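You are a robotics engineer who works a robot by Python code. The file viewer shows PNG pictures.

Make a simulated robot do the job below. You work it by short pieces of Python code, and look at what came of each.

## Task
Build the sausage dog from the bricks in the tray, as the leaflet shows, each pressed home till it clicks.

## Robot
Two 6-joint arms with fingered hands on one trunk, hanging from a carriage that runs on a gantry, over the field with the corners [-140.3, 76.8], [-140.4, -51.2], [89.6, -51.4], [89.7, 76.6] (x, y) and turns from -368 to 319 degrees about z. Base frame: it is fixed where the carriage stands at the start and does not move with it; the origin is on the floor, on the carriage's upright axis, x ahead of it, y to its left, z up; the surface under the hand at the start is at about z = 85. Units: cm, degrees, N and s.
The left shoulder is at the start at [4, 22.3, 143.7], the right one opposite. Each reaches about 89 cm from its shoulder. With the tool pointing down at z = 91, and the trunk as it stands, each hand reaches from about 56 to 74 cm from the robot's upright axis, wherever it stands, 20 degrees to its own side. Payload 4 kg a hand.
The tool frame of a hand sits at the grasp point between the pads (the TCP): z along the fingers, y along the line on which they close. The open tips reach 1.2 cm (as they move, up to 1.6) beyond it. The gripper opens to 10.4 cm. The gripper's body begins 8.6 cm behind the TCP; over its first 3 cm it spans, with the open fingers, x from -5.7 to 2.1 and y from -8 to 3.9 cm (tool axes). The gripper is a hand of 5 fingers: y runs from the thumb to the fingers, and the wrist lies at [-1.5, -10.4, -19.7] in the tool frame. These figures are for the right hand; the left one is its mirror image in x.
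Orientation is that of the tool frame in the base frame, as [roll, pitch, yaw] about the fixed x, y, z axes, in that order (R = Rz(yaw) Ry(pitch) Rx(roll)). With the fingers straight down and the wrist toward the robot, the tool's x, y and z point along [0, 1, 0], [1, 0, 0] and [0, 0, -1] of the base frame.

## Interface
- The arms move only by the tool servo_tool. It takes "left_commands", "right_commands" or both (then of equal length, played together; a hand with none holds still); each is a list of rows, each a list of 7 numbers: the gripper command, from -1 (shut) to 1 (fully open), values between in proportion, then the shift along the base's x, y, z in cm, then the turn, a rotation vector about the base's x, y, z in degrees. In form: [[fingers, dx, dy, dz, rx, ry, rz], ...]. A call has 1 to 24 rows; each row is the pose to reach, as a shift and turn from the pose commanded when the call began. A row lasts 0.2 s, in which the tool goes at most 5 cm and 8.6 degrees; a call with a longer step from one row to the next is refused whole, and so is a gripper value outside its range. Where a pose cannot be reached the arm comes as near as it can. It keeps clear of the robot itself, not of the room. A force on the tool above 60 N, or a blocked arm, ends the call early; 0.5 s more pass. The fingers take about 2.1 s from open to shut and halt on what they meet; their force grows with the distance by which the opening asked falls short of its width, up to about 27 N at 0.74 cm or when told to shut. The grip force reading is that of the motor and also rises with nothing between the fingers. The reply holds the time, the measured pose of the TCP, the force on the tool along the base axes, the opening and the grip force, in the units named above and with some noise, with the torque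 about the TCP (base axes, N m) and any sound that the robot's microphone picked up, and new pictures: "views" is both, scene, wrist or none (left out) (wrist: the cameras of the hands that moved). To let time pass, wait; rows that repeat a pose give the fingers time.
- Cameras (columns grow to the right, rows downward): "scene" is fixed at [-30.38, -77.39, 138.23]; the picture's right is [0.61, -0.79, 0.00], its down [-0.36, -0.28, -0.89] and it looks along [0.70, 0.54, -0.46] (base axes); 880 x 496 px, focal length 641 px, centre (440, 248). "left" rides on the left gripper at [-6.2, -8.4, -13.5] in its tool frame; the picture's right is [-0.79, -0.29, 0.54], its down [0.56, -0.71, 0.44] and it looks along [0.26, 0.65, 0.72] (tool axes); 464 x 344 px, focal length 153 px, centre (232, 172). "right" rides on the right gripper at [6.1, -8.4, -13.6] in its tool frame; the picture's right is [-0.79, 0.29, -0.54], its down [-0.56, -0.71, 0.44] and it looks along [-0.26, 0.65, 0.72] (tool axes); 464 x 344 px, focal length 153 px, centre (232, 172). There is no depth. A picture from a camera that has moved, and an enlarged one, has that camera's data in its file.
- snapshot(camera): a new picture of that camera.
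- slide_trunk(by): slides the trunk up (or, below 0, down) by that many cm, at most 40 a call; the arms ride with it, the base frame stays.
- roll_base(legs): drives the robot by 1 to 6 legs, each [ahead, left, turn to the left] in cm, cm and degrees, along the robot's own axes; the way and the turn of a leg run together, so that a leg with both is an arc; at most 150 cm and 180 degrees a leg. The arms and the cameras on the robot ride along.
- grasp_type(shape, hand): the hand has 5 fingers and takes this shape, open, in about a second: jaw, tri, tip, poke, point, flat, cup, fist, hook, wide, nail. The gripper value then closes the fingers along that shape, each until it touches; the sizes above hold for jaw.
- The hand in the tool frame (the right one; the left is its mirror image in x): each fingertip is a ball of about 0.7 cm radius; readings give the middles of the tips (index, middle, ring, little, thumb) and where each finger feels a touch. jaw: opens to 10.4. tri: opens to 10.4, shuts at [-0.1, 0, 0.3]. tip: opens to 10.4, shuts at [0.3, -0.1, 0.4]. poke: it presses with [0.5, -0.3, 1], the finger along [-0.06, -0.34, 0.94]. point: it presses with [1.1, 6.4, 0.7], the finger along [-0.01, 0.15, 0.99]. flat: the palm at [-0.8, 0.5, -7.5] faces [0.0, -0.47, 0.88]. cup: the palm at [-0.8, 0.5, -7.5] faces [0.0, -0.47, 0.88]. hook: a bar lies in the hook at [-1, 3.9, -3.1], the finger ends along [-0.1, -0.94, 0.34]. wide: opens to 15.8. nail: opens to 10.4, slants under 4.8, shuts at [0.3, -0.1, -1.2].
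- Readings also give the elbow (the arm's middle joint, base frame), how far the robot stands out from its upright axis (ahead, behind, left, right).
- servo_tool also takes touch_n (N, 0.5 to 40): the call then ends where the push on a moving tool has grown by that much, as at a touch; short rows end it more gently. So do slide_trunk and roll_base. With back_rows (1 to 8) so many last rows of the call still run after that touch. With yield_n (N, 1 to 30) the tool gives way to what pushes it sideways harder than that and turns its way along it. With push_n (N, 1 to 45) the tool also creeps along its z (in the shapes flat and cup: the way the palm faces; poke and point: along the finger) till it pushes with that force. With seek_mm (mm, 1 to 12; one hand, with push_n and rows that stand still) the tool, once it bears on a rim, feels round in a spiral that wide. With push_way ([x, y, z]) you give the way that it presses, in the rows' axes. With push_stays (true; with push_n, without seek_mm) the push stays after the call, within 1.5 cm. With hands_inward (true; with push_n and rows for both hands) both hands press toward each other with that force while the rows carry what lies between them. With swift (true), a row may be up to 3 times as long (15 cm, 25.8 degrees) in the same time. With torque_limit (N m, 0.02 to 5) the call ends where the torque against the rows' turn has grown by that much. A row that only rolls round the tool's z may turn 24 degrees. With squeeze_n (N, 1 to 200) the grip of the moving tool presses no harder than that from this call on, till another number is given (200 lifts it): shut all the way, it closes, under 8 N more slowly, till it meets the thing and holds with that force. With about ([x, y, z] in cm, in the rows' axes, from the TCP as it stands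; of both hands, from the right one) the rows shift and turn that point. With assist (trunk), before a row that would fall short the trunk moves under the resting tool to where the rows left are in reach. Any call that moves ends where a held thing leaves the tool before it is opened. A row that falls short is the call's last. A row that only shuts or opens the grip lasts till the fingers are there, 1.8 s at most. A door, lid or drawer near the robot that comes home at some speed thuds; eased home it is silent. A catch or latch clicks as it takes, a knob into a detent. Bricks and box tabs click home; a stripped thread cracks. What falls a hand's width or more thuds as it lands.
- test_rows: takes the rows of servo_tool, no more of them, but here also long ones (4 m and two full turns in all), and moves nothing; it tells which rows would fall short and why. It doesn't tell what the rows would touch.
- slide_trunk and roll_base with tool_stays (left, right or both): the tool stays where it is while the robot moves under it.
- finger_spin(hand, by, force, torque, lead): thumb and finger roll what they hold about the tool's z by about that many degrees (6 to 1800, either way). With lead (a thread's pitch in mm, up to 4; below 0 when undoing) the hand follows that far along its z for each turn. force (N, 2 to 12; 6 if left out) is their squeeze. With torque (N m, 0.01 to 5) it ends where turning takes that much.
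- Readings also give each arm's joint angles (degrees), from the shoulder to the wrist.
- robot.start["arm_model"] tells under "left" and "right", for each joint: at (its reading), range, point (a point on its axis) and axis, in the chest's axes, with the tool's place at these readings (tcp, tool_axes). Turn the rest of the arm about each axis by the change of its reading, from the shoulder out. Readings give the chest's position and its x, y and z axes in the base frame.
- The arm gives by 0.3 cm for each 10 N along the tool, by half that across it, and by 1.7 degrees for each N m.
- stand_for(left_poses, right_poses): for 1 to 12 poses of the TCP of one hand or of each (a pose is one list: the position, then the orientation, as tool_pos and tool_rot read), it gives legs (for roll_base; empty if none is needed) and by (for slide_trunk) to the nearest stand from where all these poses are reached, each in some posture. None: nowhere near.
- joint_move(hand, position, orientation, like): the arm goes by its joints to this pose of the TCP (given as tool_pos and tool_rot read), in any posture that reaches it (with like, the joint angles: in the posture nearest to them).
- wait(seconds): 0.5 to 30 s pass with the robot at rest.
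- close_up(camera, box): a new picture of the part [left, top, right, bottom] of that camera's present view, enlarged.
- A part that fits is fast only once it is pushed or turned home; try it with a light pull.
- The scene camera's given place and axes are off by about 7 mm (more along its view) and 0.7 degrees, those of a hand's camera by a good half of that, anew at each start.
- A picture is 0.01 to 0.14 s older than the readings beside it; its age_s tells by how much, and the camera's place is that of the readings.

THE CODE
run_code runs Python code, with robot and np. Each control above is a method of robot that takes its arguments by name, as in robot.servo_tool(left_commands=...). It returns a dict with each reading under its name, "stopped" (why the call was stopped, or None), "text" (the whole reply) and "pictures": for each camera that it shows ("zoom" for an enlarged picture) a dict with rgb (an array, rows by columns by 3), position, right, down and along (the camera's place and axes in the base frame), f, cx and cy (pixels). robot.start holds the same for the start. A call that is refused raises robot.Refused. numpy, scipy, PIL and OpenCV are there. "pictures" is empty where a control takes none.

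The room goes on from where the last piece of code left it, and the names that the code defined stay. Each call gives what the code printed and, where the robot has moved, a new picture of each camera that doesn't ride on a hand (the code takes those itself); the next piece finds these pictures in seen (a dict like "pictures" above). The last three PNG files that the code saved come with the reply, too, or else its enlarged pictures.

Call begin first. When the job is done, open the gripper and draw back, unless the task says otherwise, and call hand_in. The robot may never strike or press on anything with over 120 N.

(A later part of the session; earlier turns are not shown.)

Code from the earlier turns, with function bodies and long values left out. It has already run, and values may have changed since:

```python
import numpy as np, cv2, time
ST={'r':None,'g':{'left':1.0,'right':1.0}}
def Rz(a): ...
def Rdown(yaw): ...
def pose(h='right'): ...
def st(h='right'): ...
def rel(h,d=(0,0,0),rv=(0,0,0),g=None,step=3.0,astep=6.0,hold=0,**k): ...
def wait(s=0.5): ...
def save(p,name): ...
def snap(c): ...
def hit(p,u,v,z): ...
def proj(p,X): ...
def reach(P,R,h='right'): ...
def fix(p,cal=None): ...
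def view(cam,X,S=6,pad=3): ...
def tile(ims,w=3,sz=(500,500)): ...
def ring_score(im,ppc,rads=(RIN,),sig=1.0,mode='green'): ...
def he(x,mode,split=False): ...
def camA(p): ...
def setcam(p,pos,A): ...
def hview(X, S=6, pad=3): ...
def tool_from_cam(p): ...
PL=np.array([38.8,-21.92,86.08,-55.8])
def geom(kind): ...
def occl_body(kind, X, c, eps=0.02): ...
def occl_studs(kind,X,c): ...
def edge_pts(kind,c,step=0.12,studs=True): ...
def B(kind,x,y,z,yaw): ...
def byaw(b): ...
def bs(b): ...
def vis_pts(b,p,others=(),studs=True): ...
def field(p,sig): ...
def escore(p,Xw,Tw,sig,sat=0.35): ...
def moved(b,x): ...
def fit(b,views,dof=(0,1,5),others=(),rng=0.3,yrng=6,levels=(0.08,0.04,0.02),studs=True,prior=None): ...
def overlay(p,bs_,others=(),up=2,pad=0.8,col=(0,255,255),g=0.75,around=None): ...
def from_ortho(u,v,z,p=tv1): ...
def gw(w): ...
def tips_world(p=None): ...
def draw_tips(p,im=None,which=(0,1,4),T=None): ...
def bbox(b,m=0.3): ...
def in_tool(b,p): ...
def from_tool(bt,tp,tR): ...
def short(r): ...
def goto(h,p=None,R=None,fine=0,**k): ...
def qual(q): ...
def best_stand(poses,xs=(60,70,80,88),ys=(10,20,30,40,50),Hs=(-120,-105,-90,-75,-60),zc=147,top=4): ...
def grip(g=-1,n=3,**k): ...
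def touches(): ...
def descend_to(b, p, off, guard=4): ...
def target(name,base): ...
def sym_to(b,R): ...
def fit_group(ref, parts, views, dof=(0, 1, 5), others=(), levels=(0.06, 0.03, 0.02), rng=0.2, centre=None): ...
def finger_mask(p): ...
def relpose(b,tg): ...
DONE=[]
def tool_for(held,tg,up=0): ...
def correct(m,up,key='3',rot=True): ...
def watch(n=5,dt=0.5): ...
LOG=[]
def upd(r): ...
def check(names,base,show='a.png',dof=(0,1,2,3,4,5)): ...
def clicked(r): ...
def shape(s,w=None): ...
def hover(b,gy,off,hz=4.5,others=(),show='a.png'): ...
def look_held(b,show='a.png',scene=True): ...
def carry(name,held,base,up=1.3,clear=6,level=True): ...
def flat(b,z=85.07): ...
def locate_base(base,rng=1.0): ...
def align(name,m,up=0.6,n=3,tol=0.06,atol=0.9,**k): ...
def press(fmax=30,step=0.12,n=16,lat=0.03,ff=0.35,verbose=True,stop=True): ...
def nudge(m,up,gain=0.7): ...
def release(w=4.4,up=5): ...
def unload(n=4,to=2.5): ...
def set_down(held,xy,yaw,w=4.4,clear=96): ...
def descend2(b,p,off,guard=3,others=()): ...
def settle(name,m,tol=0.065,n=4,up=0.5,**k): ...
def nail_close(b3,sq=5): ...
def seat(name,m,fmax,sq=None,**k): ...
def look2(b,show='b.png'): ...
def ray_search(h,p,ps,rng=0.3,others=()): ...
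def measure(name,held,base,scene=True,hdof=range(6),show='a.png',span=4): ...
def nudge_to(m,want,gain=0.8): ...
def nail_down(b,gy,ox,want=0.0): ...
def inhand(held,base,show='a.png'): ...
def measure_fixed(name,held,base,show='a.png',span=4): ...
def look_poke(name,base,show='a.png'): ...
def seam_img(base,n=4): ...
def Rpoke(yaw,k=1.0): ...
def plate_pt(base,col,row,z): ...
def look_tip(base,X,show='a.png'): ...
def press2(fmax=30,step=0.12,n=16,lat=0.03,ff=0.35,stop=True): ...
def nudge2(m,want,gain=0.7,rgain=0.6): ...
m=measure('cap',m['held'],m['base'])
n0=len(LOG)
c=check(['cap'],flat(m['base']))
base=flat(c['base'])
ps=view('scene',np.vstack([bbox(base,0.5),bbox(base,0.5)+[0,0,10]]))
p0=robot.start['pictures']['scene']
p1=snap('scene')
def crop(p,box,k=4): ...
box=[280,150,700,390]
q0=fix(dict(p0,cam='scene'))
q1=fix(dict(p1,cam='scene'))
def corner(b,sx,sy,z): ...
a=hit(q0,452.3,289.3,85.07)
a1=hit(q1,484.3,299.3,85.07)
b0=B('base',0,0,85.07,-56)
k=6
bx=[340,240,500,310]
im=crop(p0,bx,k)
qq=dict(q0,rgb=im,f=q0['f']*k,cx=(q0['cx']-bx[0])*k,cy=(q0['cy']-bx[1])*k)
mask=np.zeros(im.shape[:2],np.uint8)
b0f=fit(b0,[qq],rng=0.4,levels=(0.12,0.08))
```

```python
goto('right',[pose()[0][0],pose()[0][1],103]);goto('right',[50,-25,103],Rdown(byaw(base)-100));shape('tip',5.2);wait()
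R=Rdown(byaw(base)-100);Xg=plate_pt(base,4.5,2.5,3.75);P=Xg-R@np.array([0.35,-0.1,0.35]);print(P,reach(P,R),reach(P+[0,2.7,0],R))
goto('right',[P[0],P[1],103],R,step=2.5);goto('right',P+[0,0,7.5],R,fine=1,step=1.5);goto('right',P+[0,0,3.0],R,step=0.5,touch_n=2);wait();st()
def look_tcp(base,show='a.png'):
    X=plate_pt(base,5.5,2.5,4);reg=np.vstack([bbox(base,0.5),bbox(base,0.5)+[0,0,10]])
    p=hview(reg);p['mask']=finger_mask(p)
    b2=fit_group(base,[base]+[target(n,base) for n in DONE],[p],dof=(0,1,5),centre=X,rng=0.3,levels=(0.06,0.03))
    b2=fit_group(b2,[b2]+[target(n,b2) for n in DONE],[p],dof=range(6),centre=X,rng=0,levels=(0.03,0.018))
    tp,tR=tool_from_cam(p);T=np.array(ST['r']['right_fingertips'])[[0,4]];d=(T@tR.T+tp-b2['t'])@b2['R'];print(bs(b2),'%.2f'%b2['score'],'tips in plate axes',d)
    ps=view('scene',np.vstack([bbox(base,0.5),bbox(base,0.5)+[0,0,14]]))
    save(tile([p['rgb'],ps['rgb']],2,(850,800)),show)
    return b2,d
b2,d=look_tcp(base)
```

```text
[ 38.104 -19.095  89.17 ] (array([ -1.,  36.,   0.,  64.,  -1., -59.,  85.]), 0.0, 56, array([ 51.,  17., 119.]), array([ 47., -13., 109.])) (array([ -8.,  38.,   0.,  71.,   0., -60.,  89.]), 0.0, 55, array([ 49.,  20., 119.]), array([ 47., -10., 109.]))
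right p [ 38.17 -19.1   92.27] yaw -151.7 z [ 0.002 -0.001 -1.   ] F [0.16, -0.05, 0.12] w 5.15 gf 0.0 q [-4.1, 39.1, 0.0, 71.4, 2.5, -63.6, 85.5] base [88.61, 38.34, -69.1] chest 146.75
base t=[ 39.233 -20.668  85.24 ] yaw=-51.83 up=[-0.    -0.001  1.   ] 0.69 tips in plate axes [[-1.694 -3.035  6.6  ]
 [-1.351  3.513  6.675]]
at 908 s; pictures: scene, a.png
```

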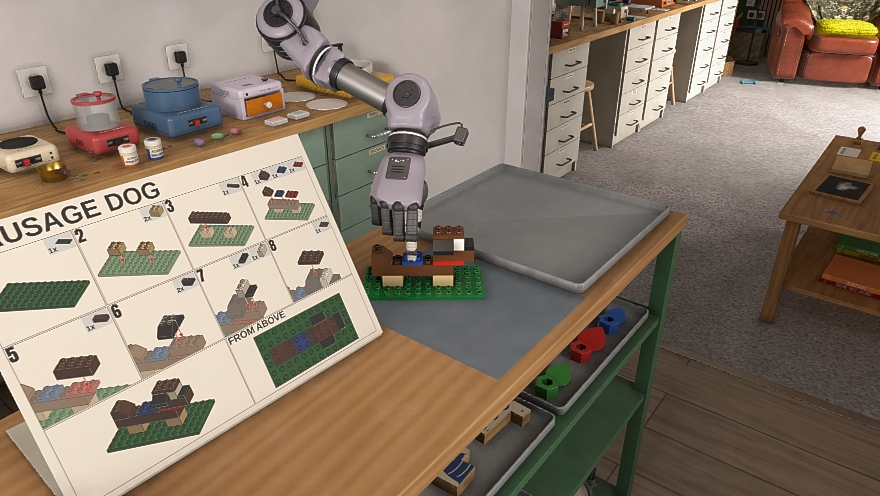

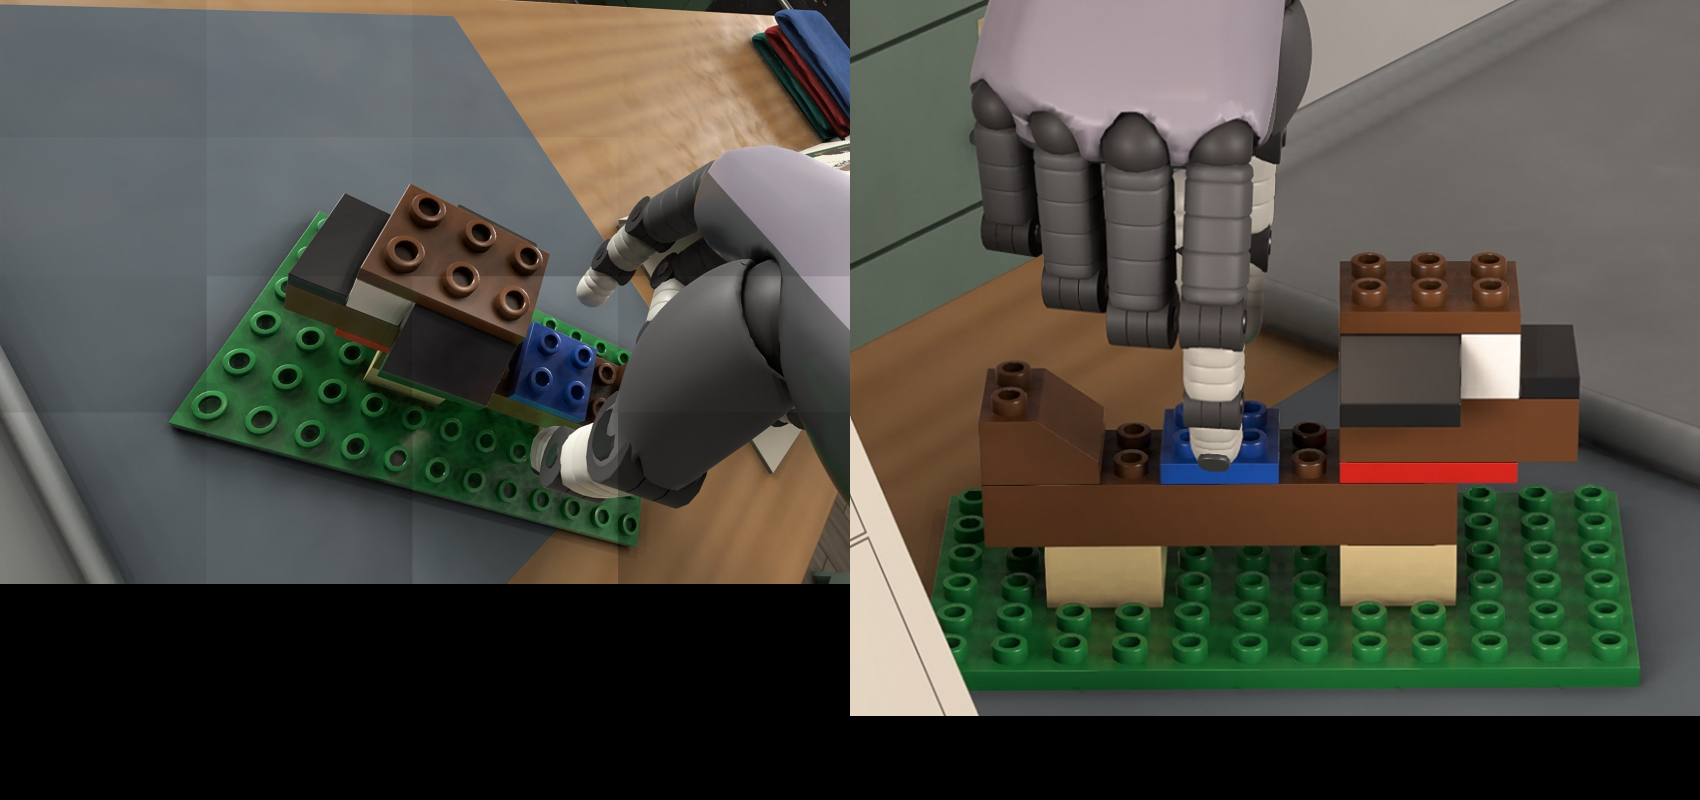

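```python
n0=len(LOG);A=Rz(byaw(b2));rel('right',A@np.array([0,-d[:,1].mean(),0]))
r=rel('right',[0,0,-2.85],step=0.25,touch_n=1.5);wait();st();print(touches())
if not r['stopped']:
    grip(-1,squeeze_n=4);wait();st();print(touches())
    r=rel('right',[0,2.7,0],step=0.15,touch_n=3);wait();st();print(touches())
b2,d=look_tcp(flat(dict(b2,t=b2['t']+[0,2.7,0])))
print([l for t in LOG[n0:] for l in t.split('\n') if 'heard' in l])
```

```text
right p [ 37.97 -19.26  89.3 ] yaw -151.7 z [ 0.002 -0.001 -1.   ] F [0.09, -0.05, -0.14] w 5.15 gf 0.0 q [-0.4, 36.0, 0.0, 63.1, -0.8, -58.2, 84.5] base [88.61, 38.34, -69.1] chest 146.75
[]
right p [ 37.96 -19.26  89.31] yaw -151.7 z [ 0.002 -0.001 -1.   ] F [-0.02, -0.25, -0.02] w 2.57 gf 4.0 q [-0.4, 36.0, 0.0, 63.1, -0.8, -58.2, 84.5] base [88.61, 38.34, -69.1] chest 146.75
['right_touch: [[0.58, 1.33, 0.42], -, -, -, [0.19, -1.82, 0.21]]']
right p [ 37.95 -16.63  89.4 ] yaw -151.7 z [ 0.002 -0.001 -1.   ] F [0.1, -0.47, 0.0] w 2.57 gf 4.6 q [-7.2, 37.5, 0.0, 69.9, 0.3, -59.6, 88.1] base [88.61, 38.34, -69.1] chest 146.75
['right_touch: [[0.64, 1.26, 0.34], -, -, -, [0.13, -1.8, 0.38]]']
base t=[ 39.247 -17.892  85.185] yaw=-51.42 up=[-0.002 -0.001  1.   ] 0.71 tips in plate axes [[-1.486 -2.138  3.754]
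 [-1.369  2.221  3.814]]
[]
at 919 s; pictures: scene, a.png
```

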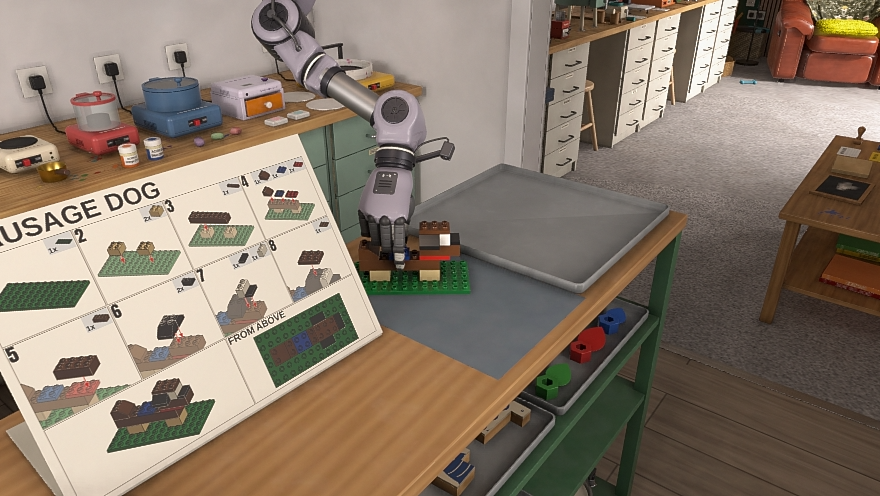

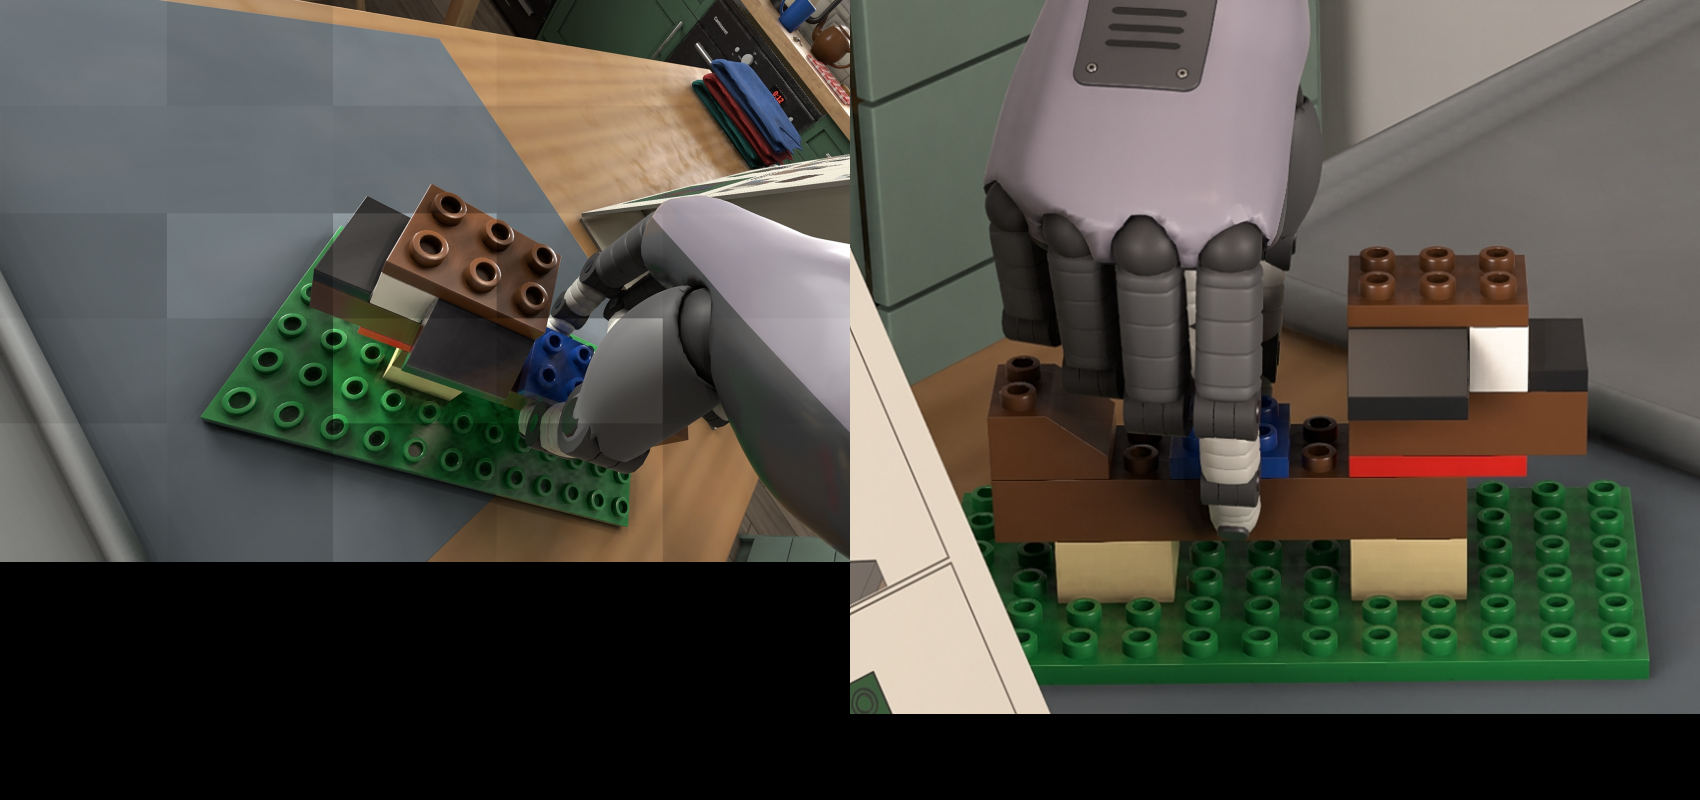

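```python
grip(gw(5.2));wait();print(touches())
rel('right',[0,0,3],step=0.4,touch_n=2);rel('right',[0,0,10],step=1.5,touch_n=3);wait();st()
base=flat(b2);A=Rz(byaw(base))
goto('right',pose()[0]+A@np.array([1.0,0,0]));wait()
for names in (['leg1','leg2'],['body'],['tail','blue'],['red','head'],['earA','earB','white','nose'],['cap']):
    c=check(names,base,show=None)
print([l for t in LOG[n0:] for l in t.split('\n') if 'heard' in l])
ps=view('scene',np.vstack([bbox(base,0.5),bbox(base,0.5)+[0,0,10]]));save(cv2.resize(ps['rgb'],None,fx=1.9,fy=1.9,interpolation=cv2.INTER_CUBIC),'b.png')
save(c['p']['rgb'],'a.png')
```

```text
[]
right p [ 38.26 -16.66 102.3 ] yaw -151.7 z [ 0.002  0.001 -1.   ] F [-0.02, 0.07, -0.4] w 5.14 gf 0.0 q [-23.9, 61.2, 0.0, 97.6, 19.8, -73.8, 101.9] base [88.61, 38.34, -69.1] chest 146.75
base base t=[ 39.312 -17.822  85.228] yaw=-51.46 up=[ 0.    -0.002  1.   ] 0.70
leg1 OFFSET [0.009 0.009 0.005] ROT [ 0.175 -0.263  0.033] 0.80
leg2 OFFSET [0.016 0.023 0.001] ROT [ 0.029  0.713 -1.238] 0.78
base base t=[ 39.311 -17.823  85.223] yaw=-51.45 up=[ 0.    -0.002  1.   ] 0.71
body OFFSET [-0.011 -0.005  0.003] ROT [-0.333  0.1    0.074] 0.72
base base t=[ 39.313 -17.822  85.229] yaw=-51.46 up=[ 0.    -0.002  1.   ] 0.71
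tail OFFSET [ 0.005 -0.023  0.007] ROT [-0.906 -0.059  0.153] 0.60
blue OFFSET [-0.004 -0.005 -0.   ] ROT [-0.576  0.127  0.345] 0.73
base base t=[ 39.313 -17.822  85.23 ] yaw=-51.47 up=[ 0.    -0.003  1.   ] 0.70
red OFFSET [-0.     0.009 -0.014] ROT [-0.643  0.226 -0.518] 0.74
head OFFSET [-0.008 -0.001 -0.004] ROT [-0.381  0.26   0.011] 0.72
base base t=[ 39.312 -17.822  85.229] yaw=-51.47 up=[ 0.001 -0.002  1.   ] 0.70
earA OFFSET [-0.008  0.014  0.071] ROT [-0.512  0.959 -0.353] 0.72
earB OFFSET [ 0.021 -0.     0.018] ROT [ 0.391 -1.644  0.654] 0.68
white OFFSET [ 0.011  0.013 -0.005] ROT [ 0.029  0.801 -0.065] 0.82
nose OFFSET [-0.02  -0.006 -0.023] ROT [-0.306  0.645 -0.038] 0.74
base base t=[ 39.313 -17.823  85.231] yaw=-51.45 up=[ 0.    -0.002  1.   ] 0.71
cap OFFSET [ 0.008 -0.009  0.008] ROT [-0.771  0.254 -0.021] 0.70
[]
at 930 s; pictures: scene, b.png, a.png
```

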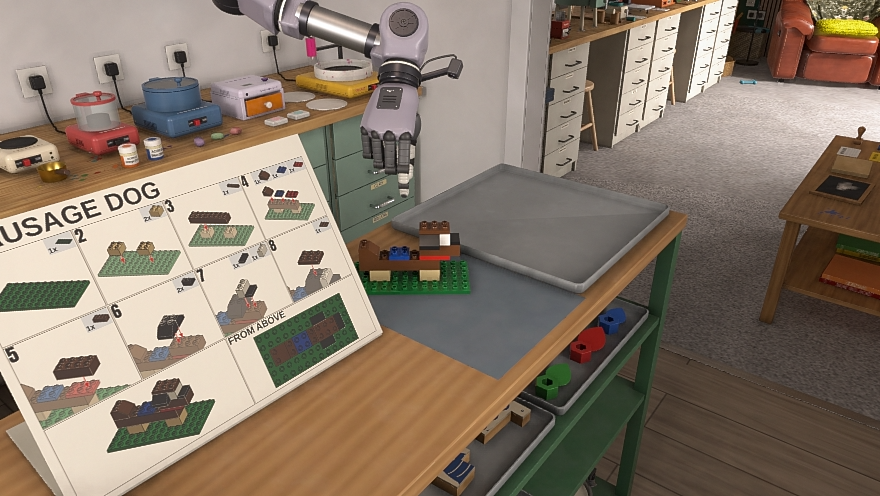

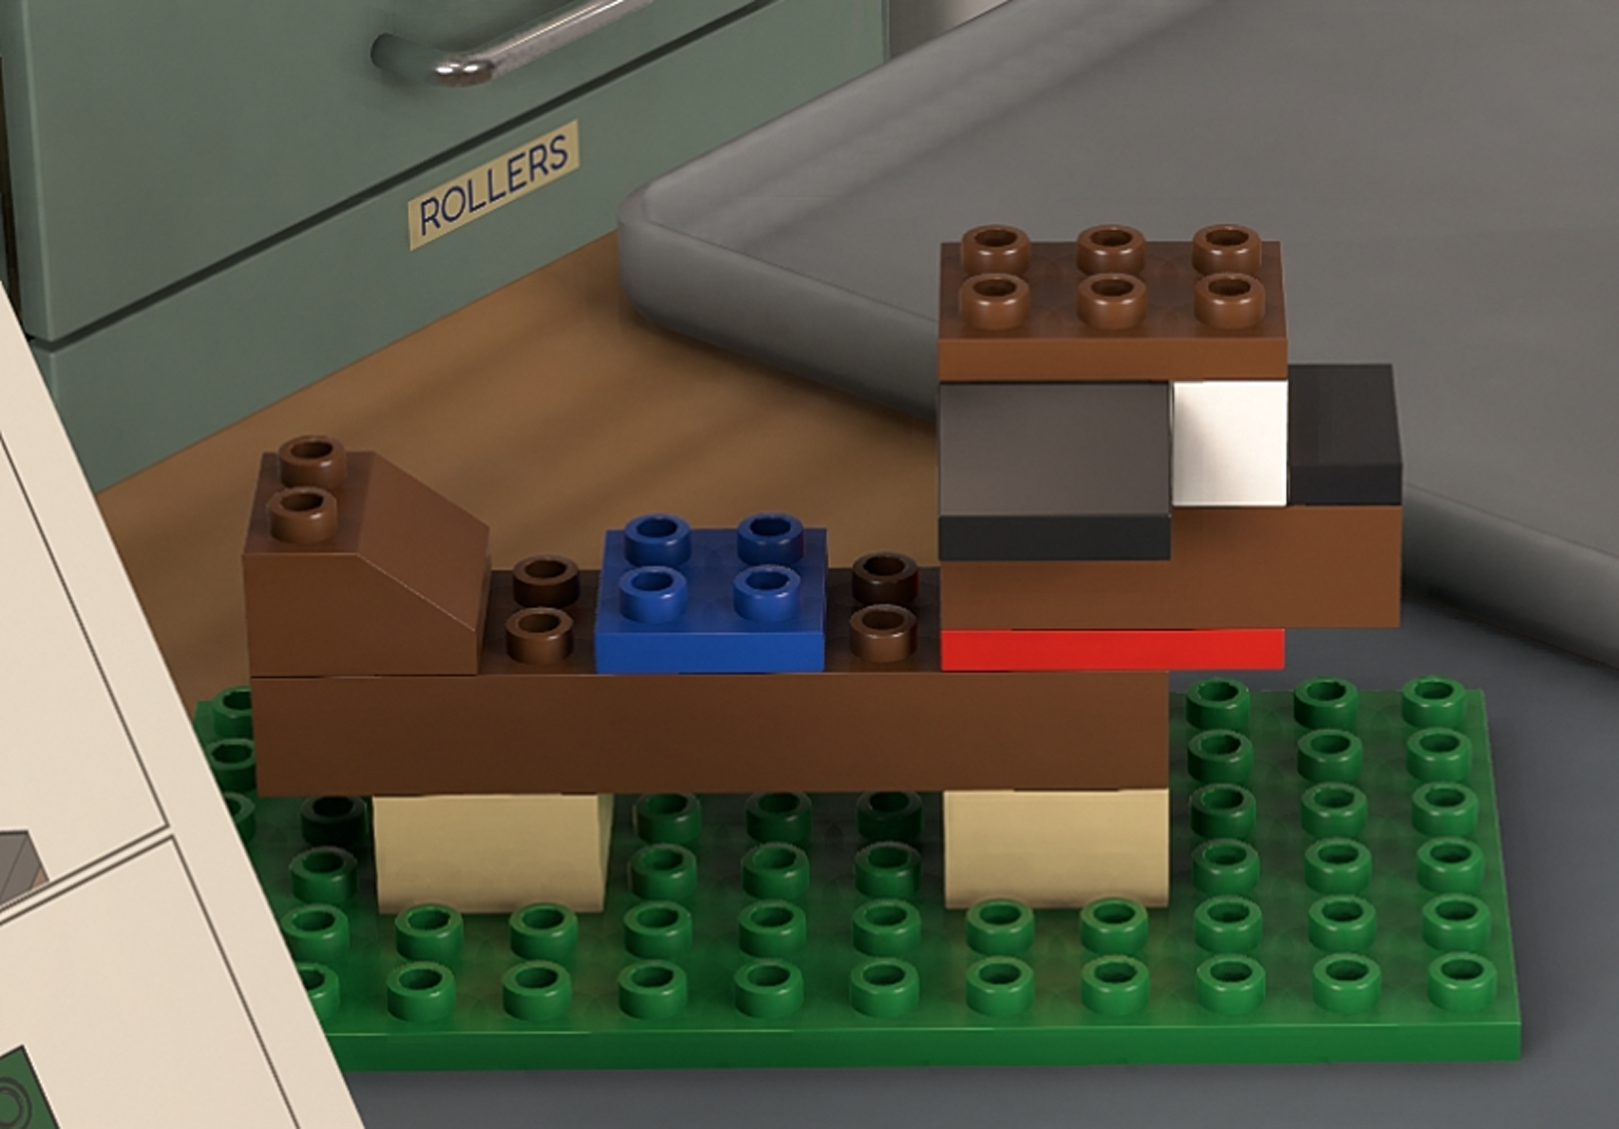

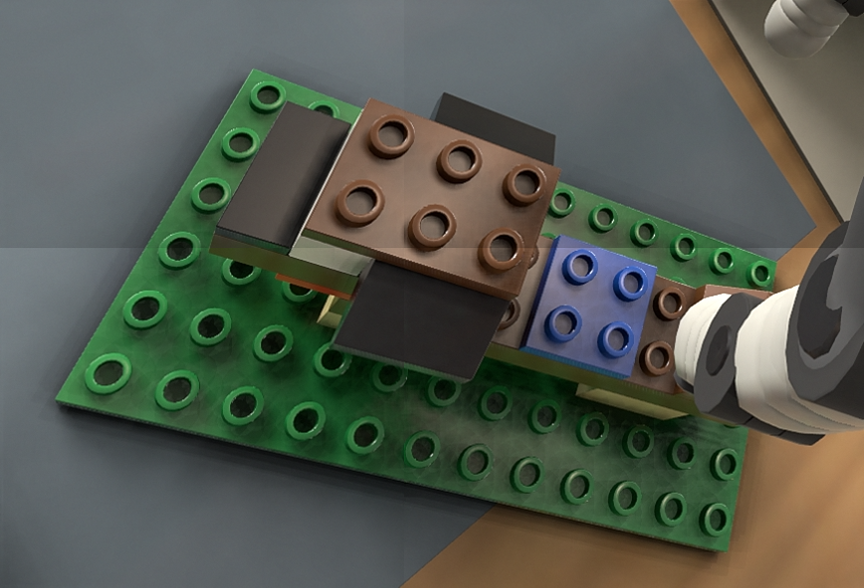

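```python
goto('right',[46,-23,105],step=2);goto('right',[60,-27,110],Rdown(-110));shape('jaw');grip(1.0);wait(2.0);st()
print([l for t in LOG[n0:] for l in t.split('\n') if 'heard' in l])
b=locate_base(base,0.4)
ps=view('scene',np.vstack([bbox(base,2),bbox(base,2)+[0,0,11]]));save(ps,'a.png')
```

```text
right p [ 59.7  -27.13 109.77] yaw -109.8 z [ 0.003  0.003 -1.   ] F [0.06, 0.0, -0.03] w 9.78 gf 0.0 q [10.7, 31.6, 0.0, 101.5, 7.3, -83.9, 43.6] base [88.61, 38.34, -69.1] chest 146.75
[]
scene base base t=[ 39.244 -17.879  85.07 ] yaw=-51.44 up=[0. 0. 1.] 0.64
at 940 s; pictures: scene, a.png
```

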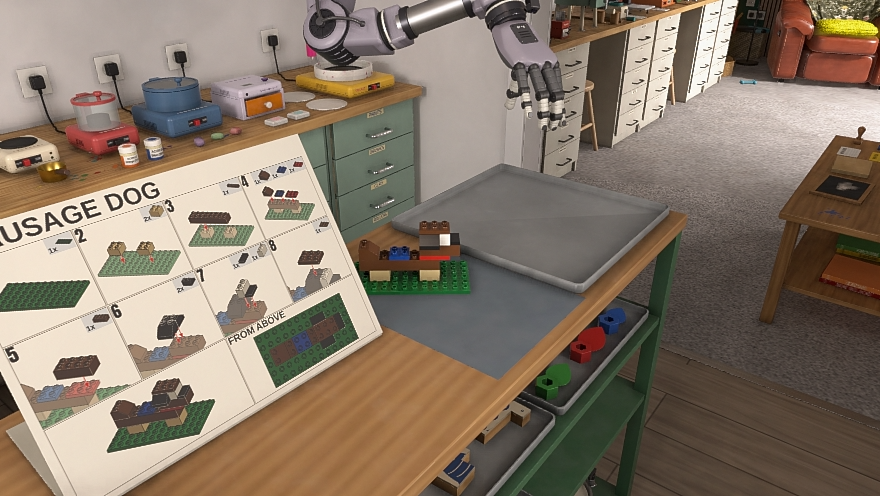

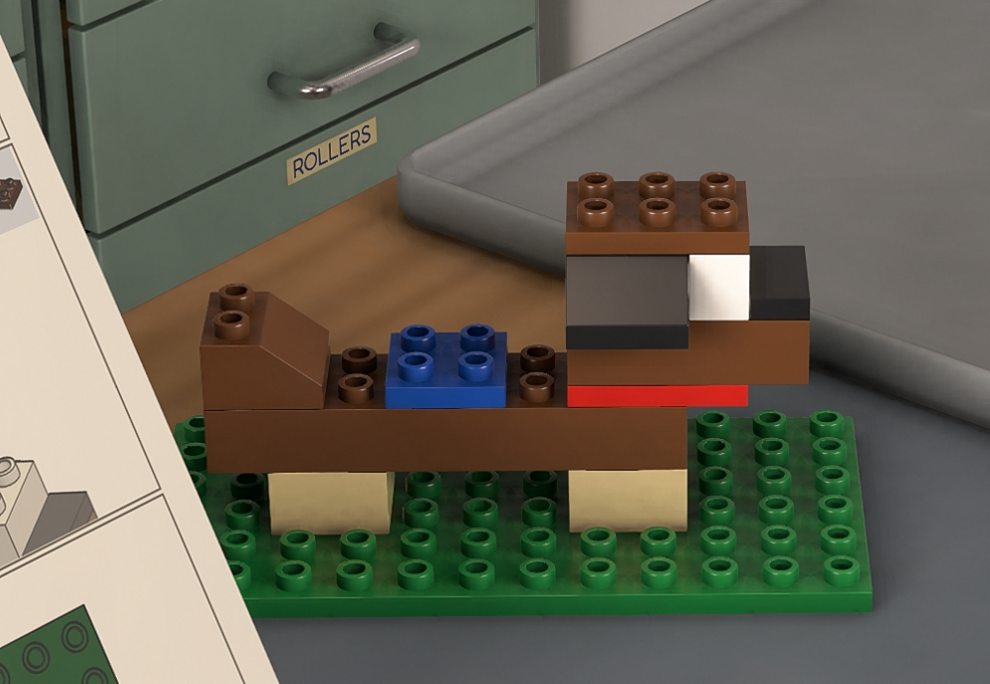

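Request:
hand_in()

```text
Handed in.
```

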